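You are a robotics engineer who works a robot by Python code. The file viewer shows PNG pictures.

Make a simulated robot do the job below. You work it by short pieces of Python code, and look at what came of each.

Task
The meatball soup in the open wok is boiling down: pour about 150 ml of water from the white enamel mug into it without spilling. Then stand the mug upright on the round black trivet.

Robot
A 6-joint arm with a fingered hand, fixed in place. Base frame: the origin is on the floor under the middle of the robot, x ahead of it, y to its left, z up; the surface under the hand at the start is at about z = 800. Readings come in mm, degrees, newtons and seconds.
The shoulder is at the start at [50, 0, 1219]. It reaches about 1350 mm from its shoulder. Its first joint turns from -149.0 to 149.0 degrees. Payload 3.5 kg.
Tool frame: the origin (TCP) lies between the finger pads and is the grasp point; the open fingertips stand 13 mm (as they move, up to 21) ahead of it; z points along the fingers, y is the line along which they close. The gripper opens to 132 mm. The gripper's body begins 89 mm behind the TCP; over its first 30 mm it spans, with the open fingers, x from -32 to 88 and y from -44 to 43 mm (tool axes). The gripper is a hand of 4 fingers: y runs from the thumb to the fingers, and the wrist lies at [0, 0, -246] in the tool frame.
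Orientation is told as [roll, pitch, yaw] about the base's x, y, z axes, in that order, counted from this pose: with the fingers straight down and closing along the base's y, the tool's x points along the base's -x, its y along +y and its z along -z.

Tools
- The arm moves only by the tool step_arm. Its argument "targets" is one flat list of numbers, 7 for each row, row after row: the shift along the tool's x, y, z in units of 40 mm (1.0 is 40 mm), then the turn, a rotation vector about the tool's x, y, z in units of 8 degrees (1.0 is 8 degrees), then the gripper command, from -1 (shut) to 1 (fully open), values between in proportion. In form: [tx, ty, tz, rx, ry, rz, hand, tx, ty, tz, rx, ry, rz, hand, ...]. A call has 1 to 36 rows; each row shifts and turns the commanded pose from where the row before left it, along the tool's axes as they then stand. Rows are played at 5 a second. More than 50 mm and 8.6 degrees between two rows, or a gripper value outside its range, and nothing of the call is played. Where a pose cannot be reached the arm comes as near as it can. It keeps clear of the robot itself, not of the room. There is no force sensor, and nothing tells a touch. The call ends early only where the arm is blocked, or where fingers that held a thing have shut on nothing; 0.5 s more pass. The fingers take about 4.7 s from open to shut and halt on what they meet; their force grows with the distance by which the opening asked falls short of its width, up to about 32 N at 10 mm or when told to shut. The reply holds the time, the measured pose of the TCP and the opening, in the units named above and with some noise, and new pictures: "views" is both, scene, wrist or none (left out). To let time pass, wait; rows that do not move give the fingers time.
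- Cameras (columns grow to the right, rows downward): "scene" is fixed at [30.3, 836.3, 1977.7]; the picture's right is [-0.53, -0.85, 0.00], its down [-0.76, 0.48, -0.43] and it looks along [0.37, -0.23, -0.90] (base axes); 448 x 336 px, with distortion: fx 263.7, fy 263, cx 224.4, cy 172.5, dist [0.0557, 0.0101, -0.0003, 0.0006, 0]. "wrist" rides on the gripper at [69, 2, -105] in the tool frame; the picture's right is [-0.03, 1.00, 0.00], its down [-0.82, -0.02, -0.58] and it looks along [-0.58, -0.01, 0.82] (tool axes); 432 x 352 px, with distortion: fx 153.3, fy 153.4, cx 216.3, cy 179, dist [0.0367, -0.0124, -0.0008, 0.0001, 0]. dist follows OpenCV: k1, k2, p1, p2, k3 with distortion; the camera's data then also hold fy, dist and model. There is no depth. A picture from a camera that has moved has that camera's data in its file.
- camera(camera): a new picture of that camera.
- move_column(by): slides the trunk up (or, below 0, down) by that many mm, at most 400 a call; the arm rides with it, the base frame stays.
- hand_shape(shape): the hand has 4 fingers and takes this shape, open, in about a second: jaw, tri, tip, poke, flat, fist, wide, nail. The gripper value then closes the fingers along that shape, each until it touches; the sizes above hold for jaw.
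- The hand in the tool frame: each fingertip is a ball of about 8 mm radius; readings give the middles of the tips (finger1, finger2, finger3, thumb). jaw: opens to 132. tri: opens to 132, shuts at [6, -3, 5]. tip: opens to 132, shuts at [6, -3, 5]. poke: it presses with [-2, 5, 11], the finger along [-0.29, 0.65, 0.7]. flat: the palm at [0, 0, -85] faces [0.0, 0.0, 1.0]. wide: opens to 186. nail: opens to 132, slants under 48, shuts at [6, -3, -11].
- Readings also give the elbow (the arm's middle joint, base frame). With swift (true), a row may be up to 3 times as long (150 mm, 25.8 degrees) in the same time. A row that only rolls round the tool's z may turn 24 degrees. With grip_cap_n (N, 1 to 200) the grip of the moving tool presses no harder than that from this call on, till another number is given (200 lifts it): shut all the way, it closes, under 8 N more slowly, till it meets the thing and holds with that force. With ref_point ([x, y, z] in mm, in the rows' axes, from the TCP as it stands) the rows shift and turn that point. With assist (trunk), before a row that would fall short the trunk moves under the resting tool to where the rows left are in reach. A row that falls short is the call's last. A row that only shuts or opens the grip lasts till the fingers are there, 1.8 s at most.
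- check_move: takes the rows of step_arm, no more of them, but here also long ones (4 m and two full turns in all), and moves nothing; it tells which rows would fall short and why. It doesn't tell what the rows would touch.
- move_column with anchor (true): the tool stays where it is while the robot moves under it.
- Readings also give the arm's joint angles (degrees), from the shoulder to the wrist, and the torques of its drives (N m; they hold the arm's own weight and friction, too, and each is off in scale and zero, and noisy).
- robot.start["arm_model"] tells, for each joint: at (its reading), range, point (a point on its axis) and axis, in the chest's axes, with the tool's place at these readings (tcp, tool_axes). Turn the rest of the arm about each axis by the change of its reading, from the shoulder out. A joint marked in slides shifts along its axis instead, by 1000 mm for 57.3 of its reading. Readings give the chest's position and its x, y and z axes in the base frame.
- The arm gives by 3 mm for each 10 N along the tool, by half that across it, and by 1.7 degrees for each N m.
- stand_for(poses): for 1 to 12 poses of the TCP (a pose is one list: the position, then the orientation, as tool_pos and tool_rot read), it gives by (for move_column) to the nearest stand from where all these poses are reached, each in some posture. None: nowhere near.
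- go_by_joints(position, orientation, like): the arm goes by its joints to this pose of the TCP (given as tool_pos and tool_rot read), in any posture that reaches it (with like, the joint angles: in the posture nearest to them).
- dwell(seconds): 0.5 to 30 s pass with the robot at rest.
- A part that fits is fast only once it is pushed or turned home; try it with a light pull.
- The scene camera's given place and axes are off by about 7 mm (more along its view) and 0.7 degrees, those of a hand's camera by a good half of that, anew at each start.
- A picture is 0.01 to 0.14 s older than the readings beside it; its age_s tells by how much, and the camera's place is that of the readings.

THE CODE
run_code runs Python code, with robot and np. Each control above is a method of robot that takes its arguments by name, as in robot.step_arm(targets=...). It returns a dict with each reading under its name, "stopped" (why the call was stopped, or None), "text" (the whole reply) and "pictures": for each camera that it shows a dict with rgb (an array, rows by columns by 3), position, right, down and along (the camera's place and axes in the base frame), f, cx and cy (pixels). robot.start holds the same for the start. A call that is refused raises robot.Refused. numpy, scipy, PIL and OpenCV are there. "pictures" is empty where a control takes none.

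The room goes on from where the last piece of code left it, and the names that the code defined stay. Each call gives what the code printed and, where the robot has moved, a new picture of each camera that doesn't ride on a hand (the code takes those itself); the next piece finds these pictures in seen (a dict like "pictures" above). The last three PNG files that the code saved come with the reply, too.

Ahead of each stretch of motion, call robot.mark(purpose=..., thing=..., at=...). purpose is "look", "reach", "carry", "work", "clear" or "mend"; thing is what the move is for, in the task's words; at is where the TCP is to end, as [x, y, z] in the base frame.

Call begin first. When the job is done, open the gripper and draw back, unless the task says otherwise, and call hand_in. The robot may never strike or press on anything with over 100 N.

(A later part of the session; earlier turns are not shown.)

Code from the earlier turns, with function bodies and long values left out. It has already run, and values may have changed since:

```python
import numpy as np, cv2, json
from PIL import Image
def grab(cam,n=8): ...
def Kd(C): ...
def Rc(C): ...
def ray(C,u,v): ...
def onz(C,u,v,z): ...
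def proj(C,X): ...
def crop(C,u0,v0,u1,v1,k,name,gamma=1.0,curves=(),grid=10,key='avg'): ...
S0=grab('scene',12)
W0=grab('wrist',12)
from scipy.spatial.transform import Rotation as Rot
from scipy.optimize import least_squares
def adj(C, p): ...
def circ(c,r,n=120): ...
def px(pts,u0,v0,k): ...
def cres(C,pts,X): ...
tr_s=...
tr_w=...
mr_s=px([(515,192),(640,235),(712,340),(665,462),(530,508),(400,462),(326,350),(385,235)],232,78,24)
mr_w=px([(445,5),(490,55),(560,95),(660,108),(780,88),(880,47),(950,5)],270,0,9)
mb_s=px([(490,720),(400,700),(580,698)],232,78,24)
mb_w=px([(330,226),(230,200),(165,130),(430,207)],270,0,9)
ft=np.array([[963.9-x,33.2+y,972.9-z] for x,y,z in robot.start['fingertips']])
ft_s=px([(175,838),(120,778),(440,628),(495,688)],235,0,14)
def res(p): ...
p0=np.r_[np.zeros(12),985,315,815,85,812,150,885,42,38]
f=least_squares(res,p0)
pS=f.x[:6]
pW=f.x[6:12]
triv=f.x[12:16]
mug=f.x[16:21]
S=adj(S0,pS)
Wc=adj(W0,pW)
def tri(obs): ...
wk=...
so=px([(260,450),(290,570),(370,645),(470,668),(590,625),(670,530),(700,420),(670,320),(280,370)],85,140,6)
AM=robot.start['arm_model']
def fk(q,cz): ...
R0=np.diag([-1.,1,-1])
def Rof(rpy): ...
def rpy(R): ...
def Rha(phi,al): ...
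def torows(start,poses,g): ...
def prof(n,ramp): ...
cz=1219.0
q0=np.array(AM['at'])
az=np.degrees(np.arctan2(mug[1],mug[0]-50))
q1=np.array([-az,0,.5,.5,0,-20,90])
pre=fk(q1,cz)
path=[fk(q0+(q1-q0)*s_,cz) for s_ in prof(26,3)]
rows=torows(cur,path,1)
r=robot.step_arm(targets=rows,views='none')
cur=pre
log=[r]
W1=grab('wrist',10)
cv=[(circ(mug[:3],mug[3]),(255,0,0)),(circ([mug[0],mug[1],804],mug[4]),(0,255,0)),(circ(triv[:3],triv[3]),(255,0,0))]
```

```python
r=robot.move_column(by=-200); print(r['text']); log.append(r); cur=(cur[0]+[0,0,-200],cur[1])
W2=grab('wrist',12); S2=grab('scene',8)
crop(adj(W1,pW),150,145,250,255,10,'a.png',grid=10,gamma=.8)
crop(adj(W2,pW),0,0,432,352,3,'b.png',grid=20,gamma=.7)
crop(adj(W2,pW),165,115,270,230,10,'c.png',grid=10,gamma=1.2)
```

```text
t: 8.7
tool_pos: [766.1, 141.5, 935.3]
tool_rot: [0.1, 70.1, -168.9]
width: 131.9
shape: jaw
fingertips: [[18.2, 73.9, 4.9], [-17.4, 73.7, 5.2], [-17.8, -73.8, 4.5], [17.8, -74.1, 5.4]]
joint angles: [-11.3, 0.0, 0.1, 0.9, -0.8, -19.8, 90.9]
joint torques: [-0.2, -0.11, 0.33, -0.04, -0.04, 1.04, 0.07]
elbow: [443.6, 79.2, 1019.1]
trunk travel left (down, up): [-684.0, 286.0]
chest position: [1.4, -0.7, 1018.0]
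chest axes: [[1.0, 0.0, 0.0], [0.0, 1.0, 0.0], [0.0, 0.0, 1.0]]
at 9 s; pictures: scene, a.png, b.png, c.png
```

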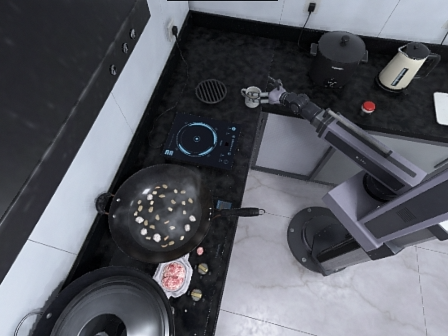

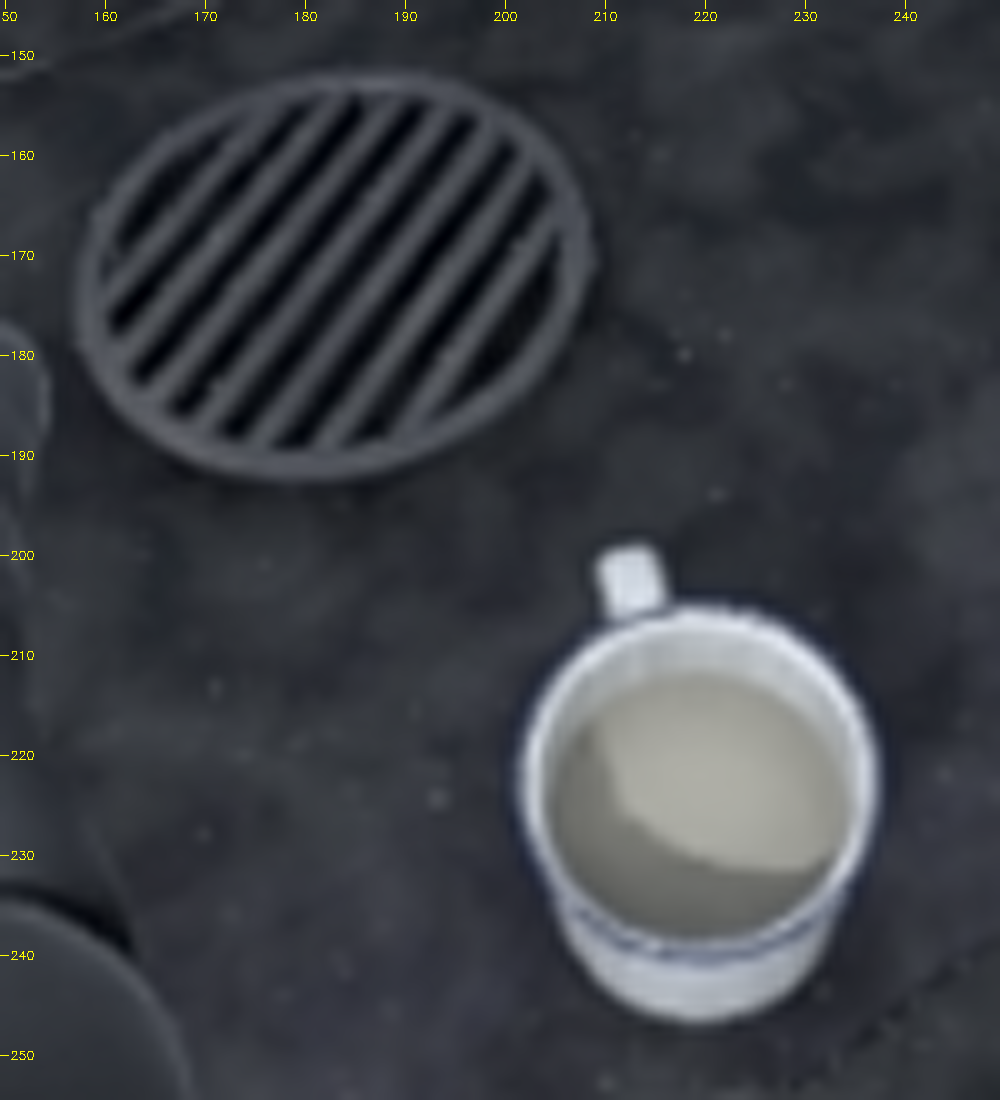

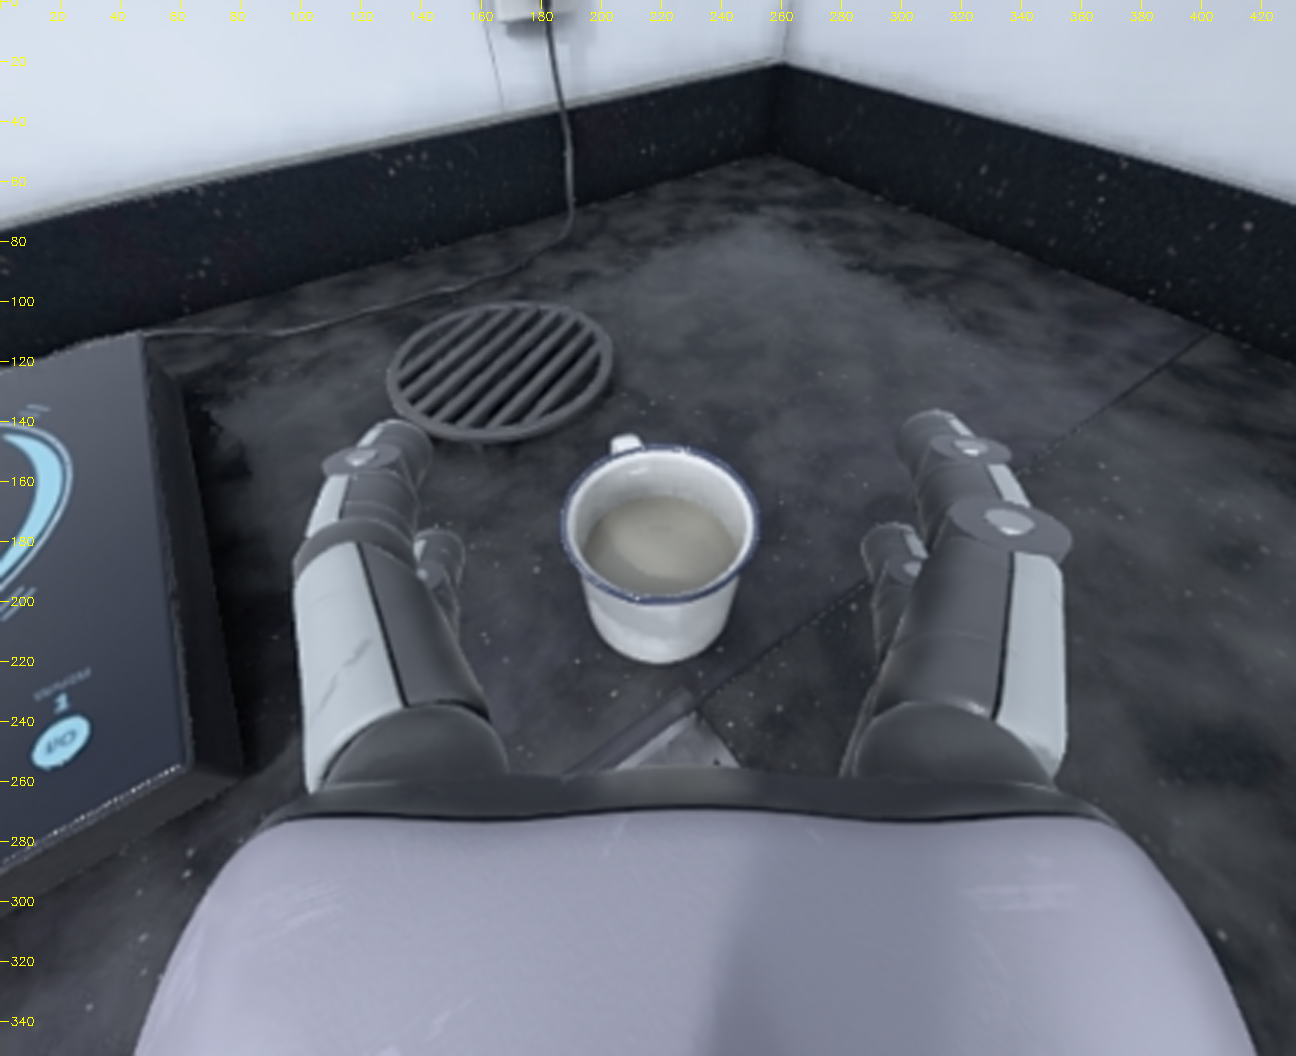

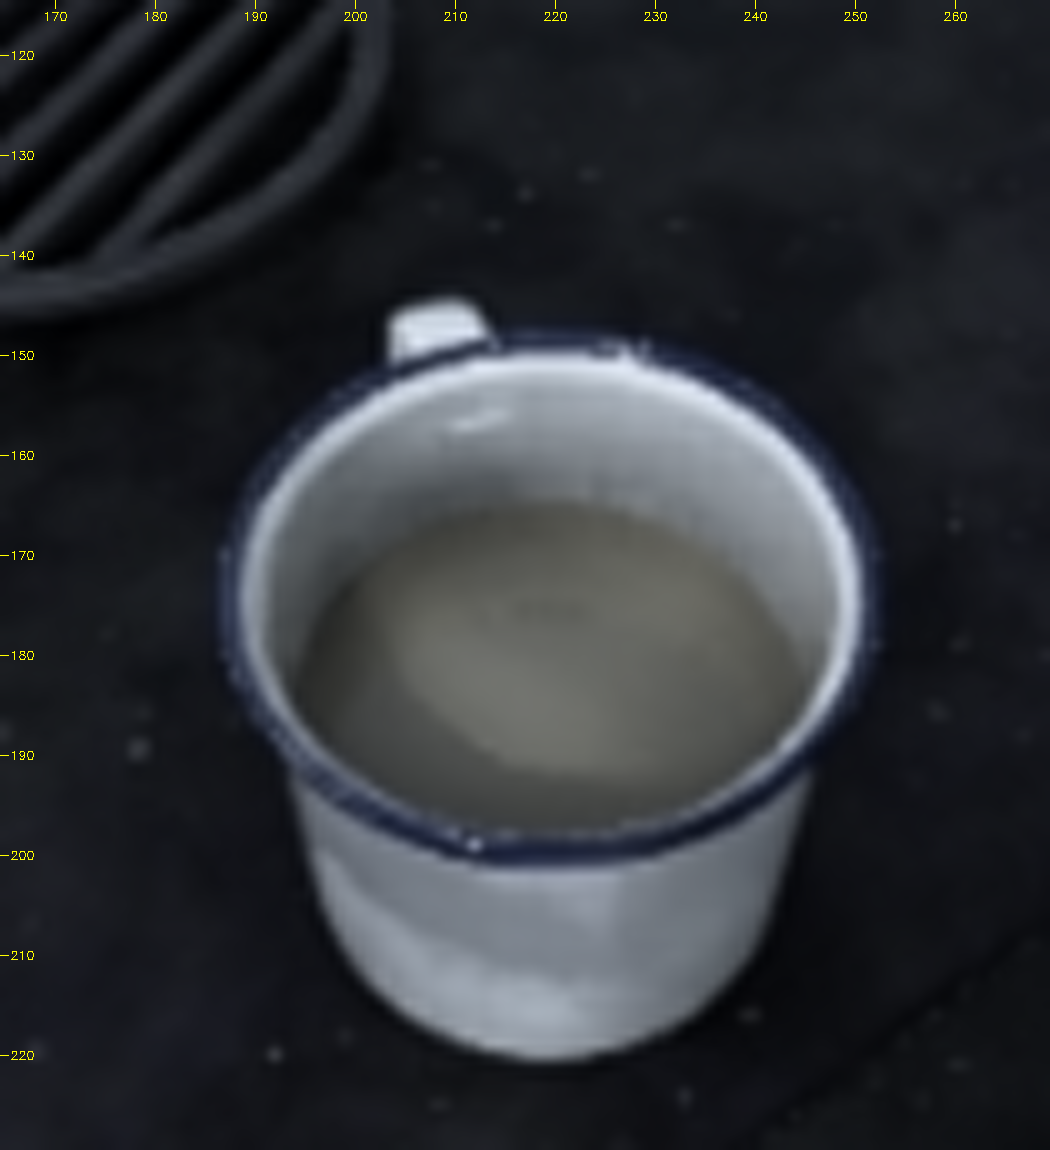

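```python
from scipy.ndimage import map_coordinates, gaussian_filter
def gray(C): return C['avg'].mean(2)
def snap(C,X,ctr,sign,w=2.0,img=None,thr=3):
    # move projected points to the strongest edge along the outward normal; sign +1: brighter outward
    g=gray(C) if img is None else img
    q=proj(C,X); t=np.gradient(q,axis=0); n=np.c_[t[:,1],-t[:,0]]; n/=np.linalg.norm(n,axis=1)[:,None]
    c=proj(C,ctr)[0]; n*=np.sign(((q-c)*n).sum(1))[:,None]; out=[]
    s_=np.arange(-w,w+.01,.05)
    for a,b in zip(q,n):
        if not(2<a[0]<g.shape[1]-3 and 2<a[1]<g.shape[0]-3): continue
        P_=a+s_[:,None]*b
        d=sign*(map_coordinates(g,(P_+.5*b)[:,::-1].T,order=3,mode='nearest')-map_coordinates(g,(P_-.5*b)[:,::-1].T,order=3,mode='nearest'))
        i=d.argmax()
        if 0<i<len(s_)-1 and d[i]>thr: out.append(P_[i])
    return np.array(out)
A1,A2,A0=adj(W1,pW),adj(W2,pW),adj(W0,pW)
sp1=px([(685,353),(438,797),(605,1084),(725,335)],150,145,10); sp2=px([(526,193),(138,748),(275,1054),(588,174)],165,115,10)
for a,b in zip(sp1,sp2):
    X=tri([(A1,a),(A2,b)]); print(X,proj(A0,X),(proj(A0,X)-[270,0]+.5)*9)
ri1=px([(700,604),(820,650),(880,775),(840,895),(700,954),(570,905),(519,780),(570,660)],150,145,10)
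ri2=px([(545,351),(700,385),(815,470),(863,590),(830,705),(720,795),(555,832),(400,802),(285,720),(238,600),(285,470),(400,383)],165,115,10)
ri0=px([(508,5),(560,50),(660,74),(760,62),(850,30),(895,5)],270,0,9)
wl2=px([(545,502),(650,520),(740,570),(800,660),(440,522),(355,580),(300,670)],165,115,10)
wl1=px([(700,671),(780,692),(835,750),(620,694),(565,750)],150,145,10)
bo2=px([(548,1062),(450,1043),(650,1042)],165,115,10); bo1=px([(698,1022),(630,1003),(770,1002)],150,145,10)
tr1=px([(380,70),(500,100),(570,170),(592,250),(560,345),(450,440),(300,482),(170,450),(95,385),(75,300),(115,190),(230,102)],150,145,10)
tr2=px([(520,302),(580,314),(612,355),(590,402),(540,431),(480,442),(430,434),(388,385),(400,347),(450,314)],0,0,3)
def res(p):
    S=adj(S0,p[:6]); A0,A1,A2=[adj(adj(w_,p[6:12]),p[24+6*i:30+6*i]) for i,w_ in enumerate((W0,W1,W2))]; t=p[12:16]; m=p[16:24]
    r=[p[:3]/.5,p[3:6]/[5,5,9],p[6:9]/.3,p[9:12]/3,p[24:]/np.tile([.1,.1,.1,.5,.5,.5],3)]
    T=circ(t[:3],t[3]); M=circ(m[:3],m[3]); B=circ([m[0],m[1],m[5]],m[4]); L=circ([m[0],m[1],m[6]],m[7])
    r+=[cres(S,tr_s,T)/.5,cres(A0,tr_w,T)/.8,cres(A1,tr1,T)/.5,cres(A2,tr2,T)/.7]
    r+=[cres(S,mr_s,circ(m[:3],m[3]+2))/.5,cres(A0,ri0,M)/1.5,cres(A1,ri1,M)/.3,cres(A2,ri2,M)/.3]
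    r+=[cres(S,mb_s,B)/.7,cres(A0,mb_w,B)/1.5,cres(A1,bo1,B)/.5,cres(A2,bo2,B)/.5,cres(A1,wl1,L)/.3,cres(A2,wl2,L)/.3]
    r+=[((proj(S,ft)-ft_s)/.8).ravel()]
    return np.concatenate(r)
p0=np.r_[pS,pW,triv,815,151,880,42,36,804,855,38,np.zeros(18)]
f=least_squares(res,p0); print(f.x[:12],'\n',f.x[12:24],'\n',f.x[24:],f.cost); print(np.sqrt(np.diag(np.linalg.inv(f.jac.T@f.jac)))[:24])
pS=f.x[:6]; pW=f.x[6:12]; triv=f.x[12:16]; mug=f.x[16:24]; S=adj(S0,pS); A2=adj(W2,pW)
print('cooker corner',tri([(A2,(62,255)),(S,(240,124))]),onz(A2,81,256,800))
cv=[(circ(mug[:3],mug[3]),(255,0,0)),(circ([mug[0],mug[1],mug[5]],mug[4]),(0,255,0)),(circ([mug[0],mug[1],mug[6]],mug[7]),(0,255,255)),(circ(triv[:3],triv[3]),(255,0,0))]
crop(A2,120,90,270,230,8,'a.png',curves=cv,gamma=.7)
crop(adj(S2,pS),225,55,345,150,10,'b.png',gamma=.6)
```

```text
[990.93 186.21 794.5 ] [[300.09 131.24]] [[ 275.31 1185.68]]
[823.94 229.28 795.09] [[376.55  -8.05]] [[963.46 -67.91]]
[740.34 158.76 901.03] [[-1481.68  3429.22]] [[-15760.62  30867.49]]
[1001.99  173.26  793.01] [[290.97 137.09]] [[ 193.25 1238.34]]
[-0.18 -0.2  -0.32  1.11 -1.34 -5.5  -0.28 -0.24  0.09 -4.2   5.26 -1.69] 
 [996.74 314.83 809.1   91.44 813.21 151.97 871.24  42.13  40.42 790.9  837.93  39.74] 
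 [ 0.01  0.    0.05 -0.1   0.04  0.16  0.01  0.06 -0.02 -0.13  0.15  0.27 -0.05 -0.1  -0.02  0.11 -0.05 -0.48] 41.613187324634275
[0.19 0.19 0.29 4.66 4.61 7.65 0.17 0.13 0.22 1.02 1.27 2.55 2.   1.51 2.69 0.59 1.56 0.84 2.38 0.25 1.01 4.36 2.59 0.53]
cooker corner [687.47 316.61 841.83] [687.33 326.38 800.  ]
at 9 s; pictures: a.png, b.png
```

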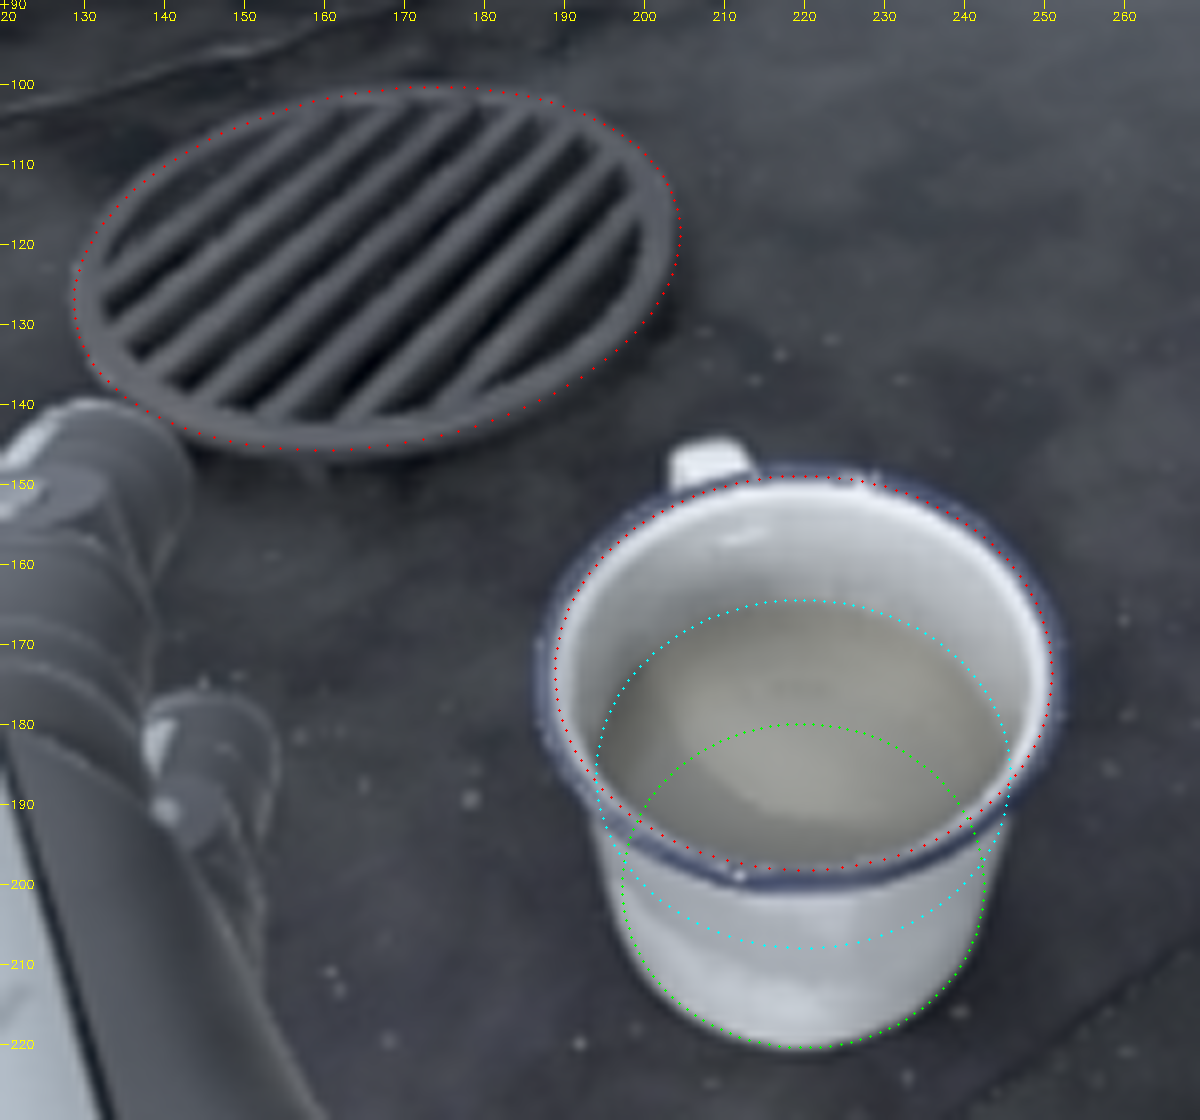

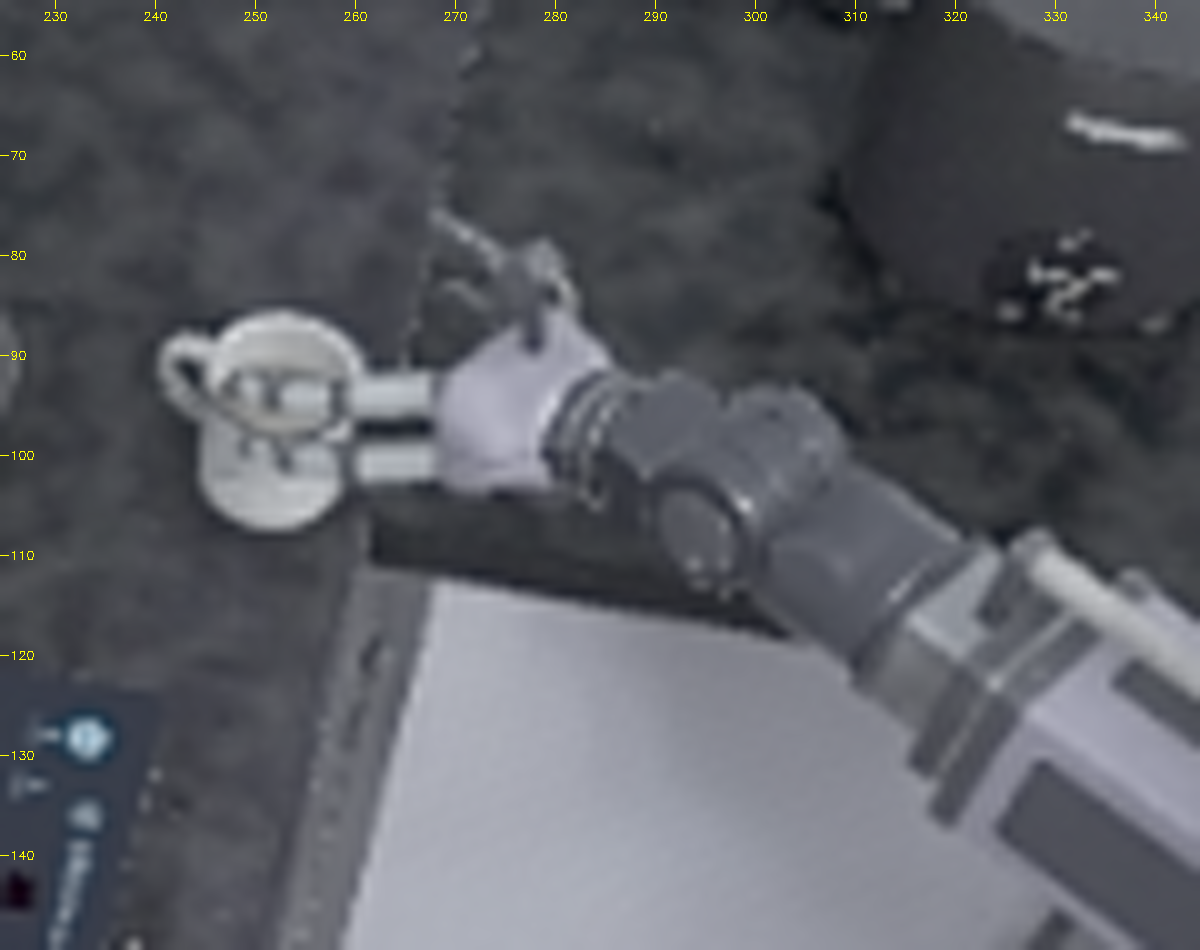

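```python
def ortho(C,z,x0,x1,y0,y1,s_):
    xs=np.arange(x0,x1,s_); ys=np.arange(y0,y1,s_); X,Y=np.meshgrid(xs,ys); Pn=np.c_[X.ravel(),Y.ravel(),np.full(X.size,z)]
    q=proj(C,Pn); Yc=(Pn-C['position'])@Rc(C).T; bad=(Yc[:,2]<=0)|(np.hypot(Yc[:,0],Yc[:,1])>1.8*Yc[:,2]); q[bad]=-100
    q=q.reshape(X.shape+(2,)).astype(np.float32)
    return cv2.remap(gray(C).astype(np.float32),q[...,0],q[...,1],cv2.INTER_CUBIC,borderValue=0), cv2.remap(hm,q[...,0],q[...,1],cv2.INTER_NEAREST,borderValue=0)
hm=np.ones((352,432),np.uint8); hm[252:]=0; hm[136:,95:172]=0; hm[133:,278:360]=0
box=(700,1300,-250,450,1.5)
O=[ortho(adj(w_,pW),796,*box) for w_ in (W0,W1,W2)]
Image.fromarray(np.clip(np.hstack([o[0]*o[1] for o in O])*3,0,255).astype(np.uint8)).save('a.png')
def tipc(rr):
    R=Rof(rr['tool_rot']); return np.array(rr['tool_pos'])+np.array(rr['fingertips'])@R.T
def sph(C,c,r_):
    d=c-C['position']; D=np.linalg.norm(d); d/=D; a=np.cross(d,[0,0,1.]); a/=np.linalg.norm(a); b=np.cross(d,a); t=np.linspace(0,2*np.pi,50,endpoint=False)
    return c+r_*(np.cos(t)[:,None]*a+np.sin(t)[:,None]*b)
cv=[(sph(W2,c,8),(255,0,0)) for c in tipc(log[1])]
crop(W2,105,128,345,200,6,'b.png',curves=cv,gamma=.6)
crop(A2,105,128,345,200,6,'c.png',curves=cv,gamma=.6)
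```

```text
at 9 s; pictures: a.png, b.png, c.png
```

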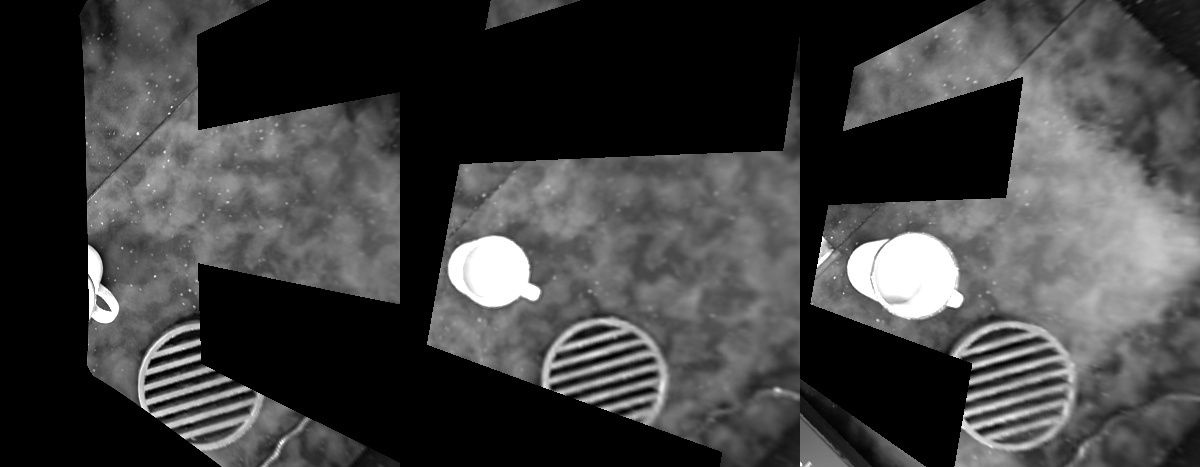

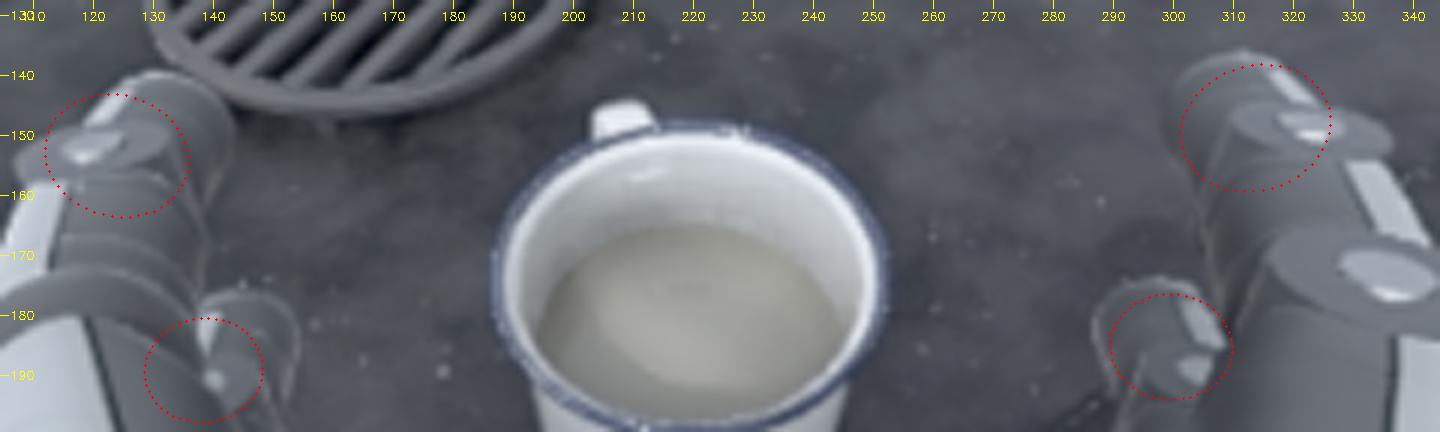

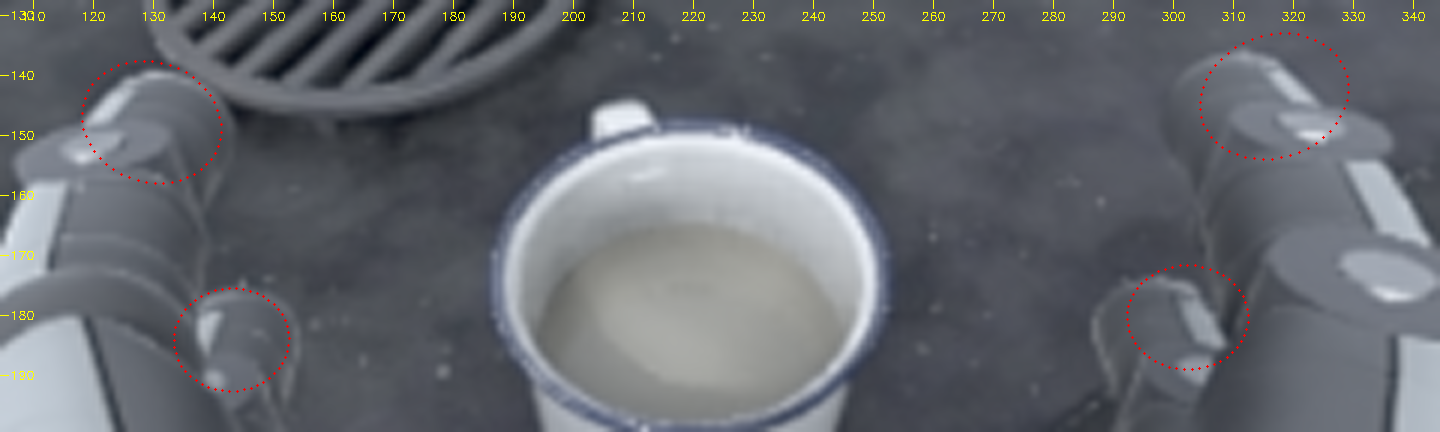

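```python
def hp(o): 
    im,m=o; m=m.astype(np.float32); g=lambda s_:gaussian_filter(im*m,s_)/(gaussian_filter(m,s_)+1e-4); return ((g(1.2)-g(7))*m).astype(np.float32)
def matches(Ca,Cb,z,box,excl,h=16,sr=9,step=16,thr=.6):
    Oa,Ob=ortho(Ca,z,*box),ortho(Cb,z,*box); Ha,Hb=hp(Oa),hp(Ob); out=[]; s_=box[4]
    for i in range(h+sr,Ha.shape[0]-h-sr,step):
        for j in range(h+sr,Ha.shape[1]-h-sr,step):
            X=np.array([box[0]+j*s_,box[2]+i*s_,z])
            if excl(X): continue
            if not(Oa[1][i-h:i+h+1,j-h:j+h+1].all() and Ob[1][i-h-3:i+h+4,j-h-3:j+h+4].all()): continue
            c=cv2.matchTemplate(Hb[i-h-sr:i+h+sr+1,j-h-sr:j+h+sr+1],Ha[i-h:i+h+1,j-h:j+h+1],cv2.TM_CCOEFF_NORMED); a,b=np.unravel_index(c.argmax(),c.shape)
            if c.max()<thr or not(0<a<2*sr and 0<b<2*sr): continue
            da=(c[a-1,b]-c[a+1,b])/(2*(c[a-1,b]-2*c[a,b]+c[a+1,b])); db=(c[a,b-1]-c[a,b+1])/(2*(c[a,b-1]-2*c[a,b]+c[a,b+1]))
            out.append((proj(Ca,X)[0],proj(Cb,X+[(b+db-sr)*s_,(a+da-sr)*s_,0])[0]))
    return np.array(out)
pW=np.array([-.2,-.2,.05,-2,3,-5]); WW=[W0,W1,W2]
ex=lambda X: np.hypot(X[0]-1000,X[1]-318)<130 or np.hypot(X[0]-850,X[1]-170)<125
MM={(a,b):matches(adj(WW[a],pW),adj(WW[b],pW),800,box,ex) for a,b in((0,1),(0,2),(1,2))}; print({k:len(v) for k,v in MM.items()})
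def onzs(C,pts,z):
    K,d=Kd(C); p=cv2.undistortPoints(np.array(pts,float)[:,None],K,d)[:,0]; r_=np.c_[p,np.ones(len(p))]@Rc(C); o=np.array(C['position']); return o+r_*((z-o[2])/r_[:,2])[:,None]
res_old=res
def res2(p):
    A=[adj(adj(w_,p[6:12]),p[24+6*i:30+6*i]) for i,w_ in enumerate(WW)]; zc=p[42]
    r=[res_old(p[:42]),[(zc-800)/2,(p[11]+5)/2,(p[9]+1.8)/1]]
    for (a,b),m in MM.items():
        if len(m): r.append(((proj(A[b],onzs(A[a],m[:,0],zc))-m[:,1])/.4).ravel())
    return np.concatenate(r)
f2=least_squares(res2,np.r_[f.x,800],loss='soft_l1'); print(f2.x[:12],'\n',f2.x[12:24],'\n',f2.x[24:],f2.cost); print(np.sqrt(np.diag(np.linalg.inv(f2.jac.T@f2.jac)))[[*range(24),42]])
pS=f2.x[:6]; pW=f2.x[6:12]; triv=f2.x[12:16]; mug=f2.x[16:24]; S=adj(S0,pS)
```

```text
{(0, 1): 72, (0, 2): 82, (1, 2): 127}
[-0.21 -0.48  0.11  1.63 -3.59  2.35  0.12 -0.25  0.57 -2.7   2.86 -4.86] 
 [990.79 312.13 812.86  90.4  810.55 149.66 876.15  41.24  40.71 799.39 843.28  39.04] 
 [  0.01  -0.01   0.18  -0.13   0.02  -1.21   0.04   0.1   -0.    -0.23   0.03  -0.07  -0.04  -0.13  -0.07   0.12   0.01   1.38 797.67] 119.80404544115379
[0.23 0.22 0.3  5.17 6.04 7.66 0.08 0.09 0.22 0.61 0.68 1.74 1.85 1.32 2.17 0.61 1.15 0.61 1.9  0.27 1.03 4.04 2.16 0.55 2.12]
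at 9 s; pictures: none, as the robot has not moved
```

```python
r=robot.move_column(by=-96); print(r['text']); log.append(r); cur=(cur[0]+[0,0,-96],cur[1])
W3=grab('wrist',16); S3=grab('scene',8); A3=adj(W3,pW)
cv=[(circ(mug[:3],mug[3]),(255,0,0)),(circ([mug[0],mug[1],mug[5]],mug[4]),(0,255,0)),(circ([mug[0],mug[1],mug[6]],mug[7]),(0,255,255)),(circ(triv[:3],triv[3]),(255,0,0))]
crop(A3,0,0,432,352,3,'a.png',grid=20,gamma=.7,curves=cv)
crop(A3,160,85,280,200,10,'b.png',grid=10,gamma=1)
crop(A3,105,55,215,120,11,'c.png',grid=10,gamma=.55)
```

```text
t: 10.3
tool_pos: [766.0, 141.1, 839.7]
tool_rot: [0.0, 70.2, -168.9]
width: 131.9
shape: jaw
fingertips: [[18.2, 73.9, 4.9], [-17.4, 73.7, 5.2], [-17.8, -73.8, 4.5], [17.8, -74.1, 5.4]]
joint angles: [-11.3, 0.0, 0.1, 0.9, -0.7, -19.9, 90.7]
joint torques: [0.18, -0.15, 0.14, -0.06, 0.03, 1.02, 0.03]
elbow: [441.5, 78.1, 923.6]
trunk travel left (down, up): [-588.0, 382.0]
chest position: [0.0, 1.0, 922.7]
chest axes: [[1.0, 0.0, 0.0], [0.0, 1.0, 0.0], [0.0, 0.0, 1.0]]
at 10 s; pictures: scene, a.png, b.png, c.png
```

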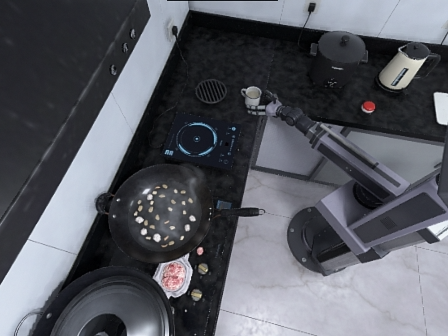

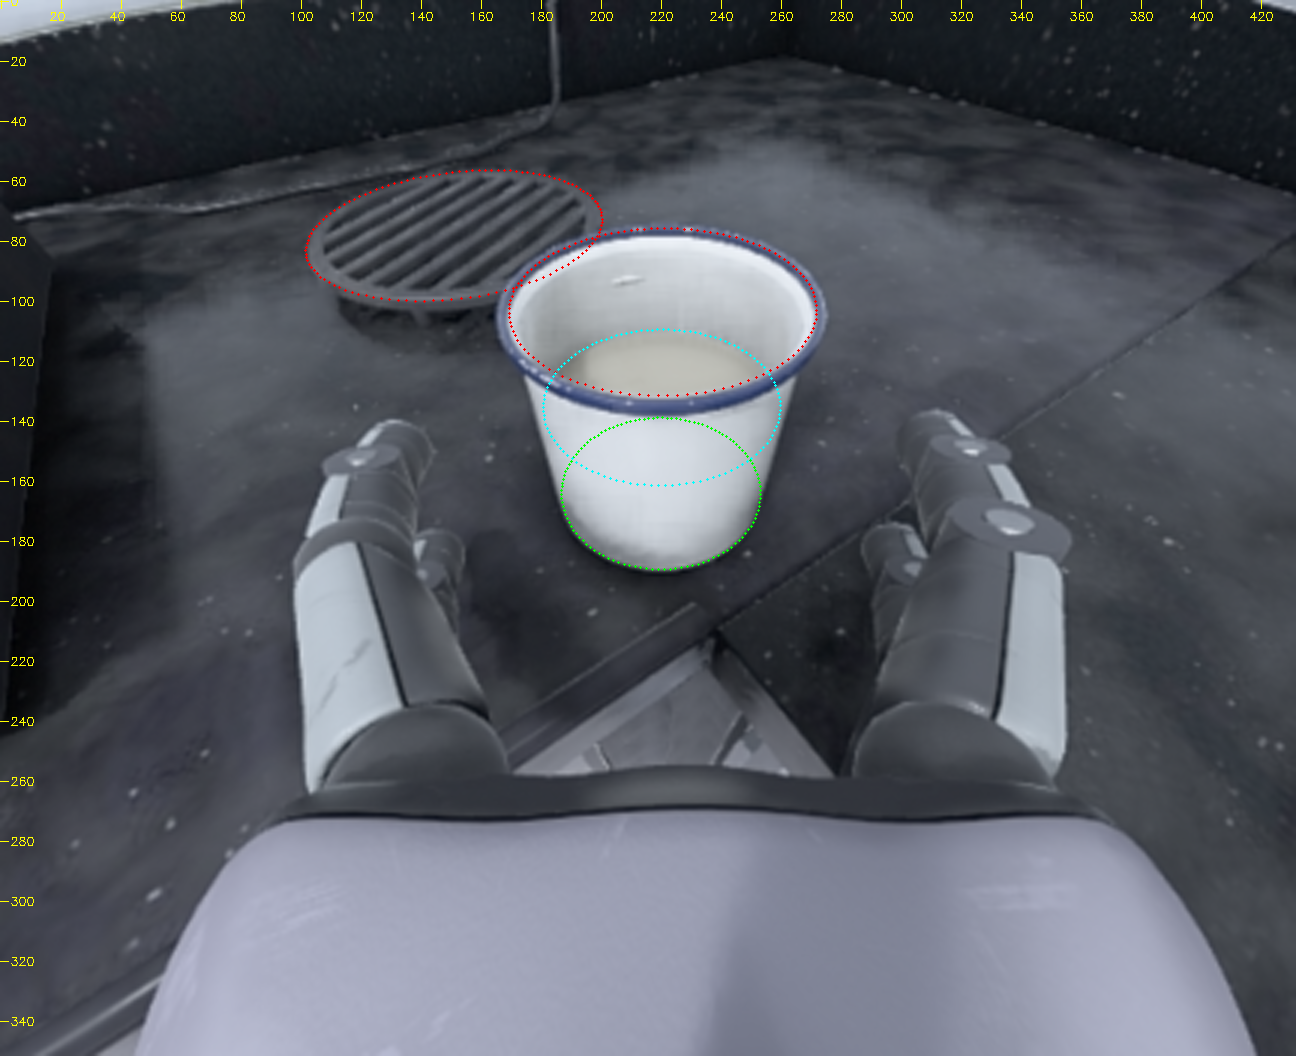

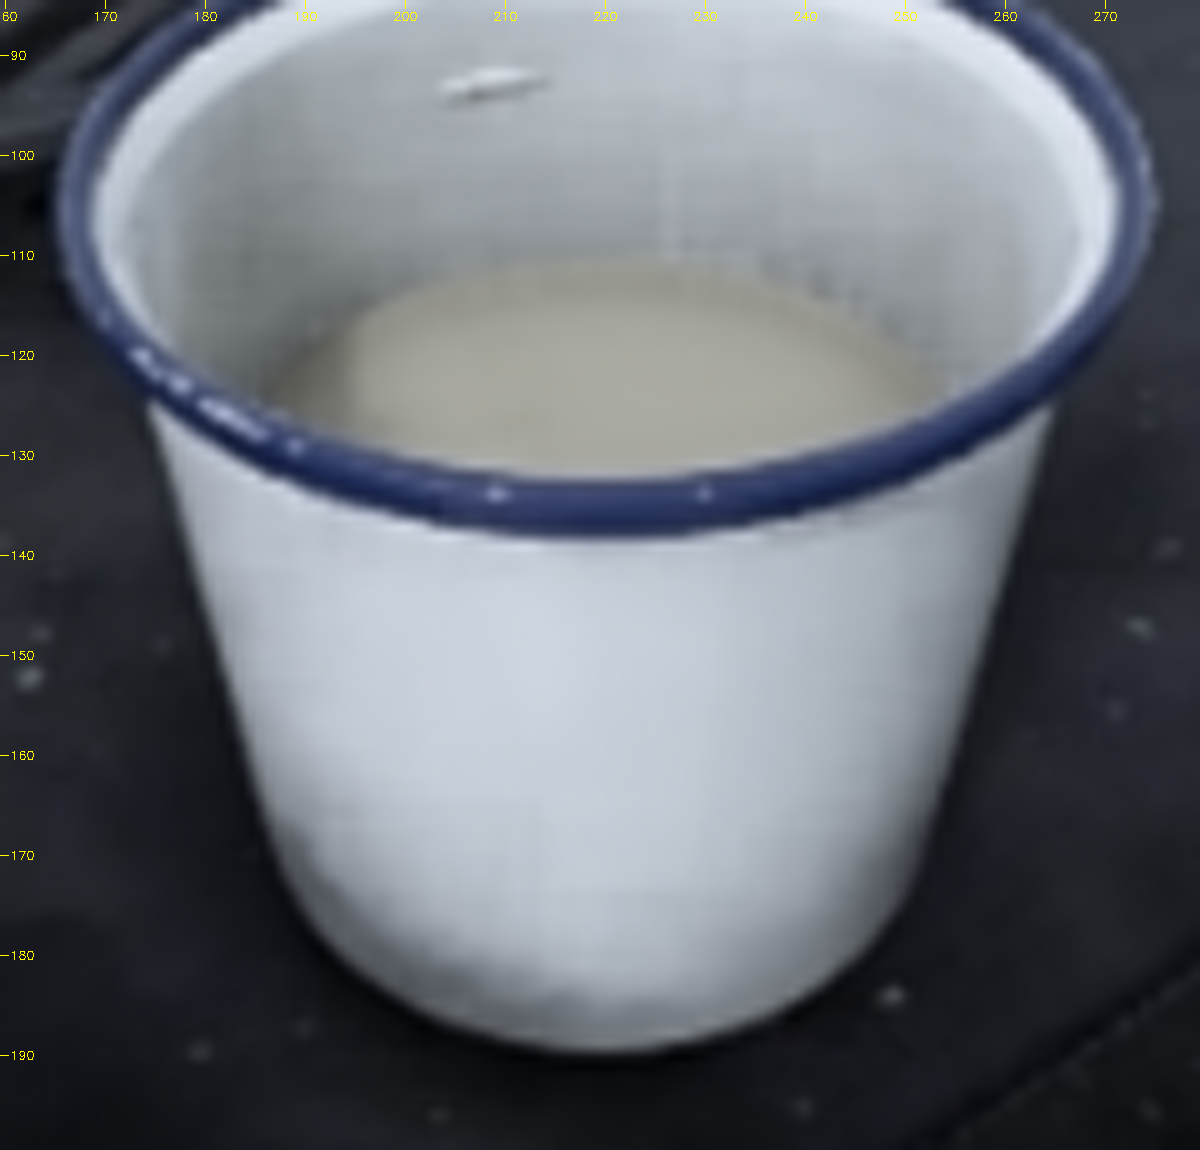

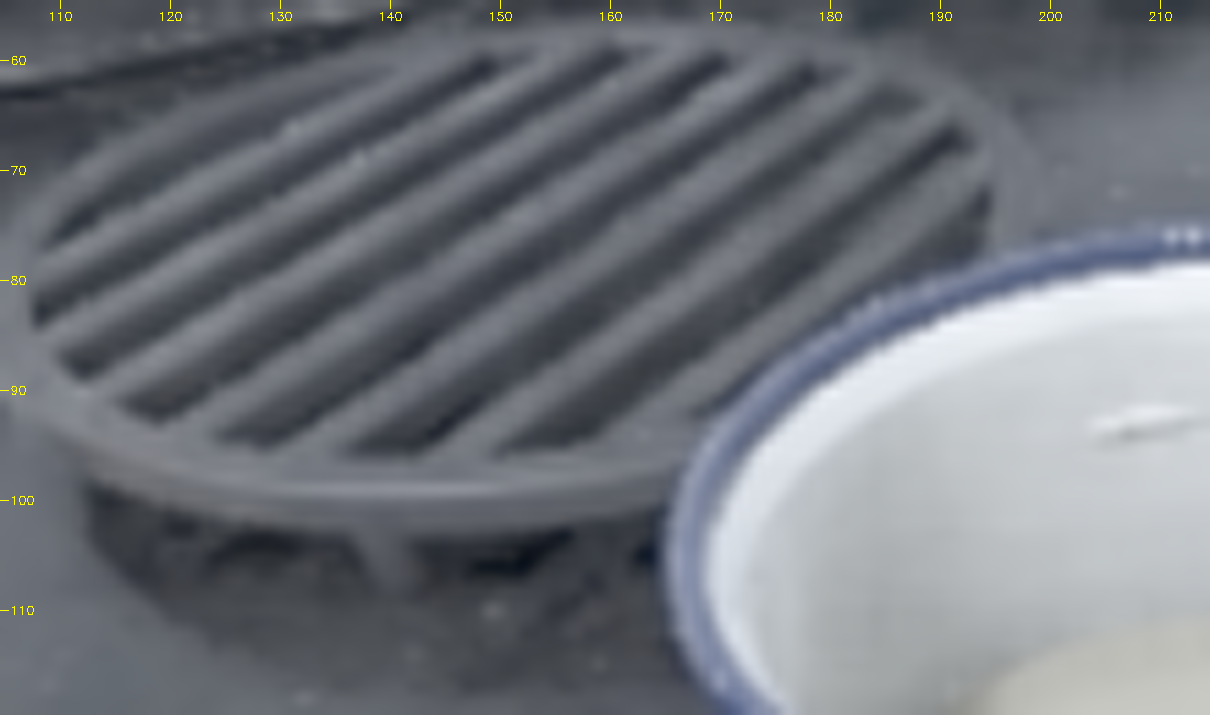

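```python
tgt=np.array([809.5,150.2,cur[0][2]])
robot.mark(purpose='reach',thing='white enamel mug',at=tgt.round().tolist())
pr=prof(5,2); path=[(cur[0]+(tgt-cur[0])*s_,cur[1]) for s_ in pr]+[(tgt,cur[1])]*2
g=[.92,.84,.76,.68,.6,-1,-1]
rows=torows(cur,path,g); print(robot.check_move(targets=rows)['text'])
r=robot.step_arm(targets=rows,views='none'); print(r['text']); log.append(r); cur=path[-1]
W4=grab('wrist',16); A4=adj(W4,pW)
crop(A4,0,0,432,352,3,'a.png',grid=20,gamma=.8,curves=cv)
crop(A4,140,90,300,230,8,'b.png',grid=10,gamma=1)
```

```text
rows 7 max mm 13.940754218200222 max deg 0.0
every row is in reach
fingertips at the last pose, as now bent (base frame): [[835.0, 80.0, 855.0], [823.0, 77.0, 821.0], [794.0, 222.0, 821.0], [806.0, 225.0, 855.0]]
t: 14.4
tool_pos: [810.3, 149.3, 838.8]
tool_rot: [0.2, 70.2, -168.8]
width: 69.6
shape: jaw
fingertips: [[18.0, 42.1, 4.8], [-17.9, 45.9, 5.8], [-17.6, -44.5, 4.5], [17.8, -42.2, 4.6]]
joint angles: [-11.2, 0.0, 1.4, 2.2, -0.6, -19.8, 90.6]
joint torques: [0.98, -0.15, -0.63, -0.77, 0.07, 1.45, 0.01]
elbow: [484.9, 84.8, 925.4]
joints allow a turn about the tool's z of: [80.0, -260.0]
trunk travel left (down, up): [-588.0, 382.0]
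chest position: [0.1, 1.0, 922.6]
chest axes: [[1.0, 0.0, -0.0001], [0.0, 1.0, 0.0], [0.0001, 0.0, 1.0]]
at 14 s; pictures: scene, a.png, b.png
```

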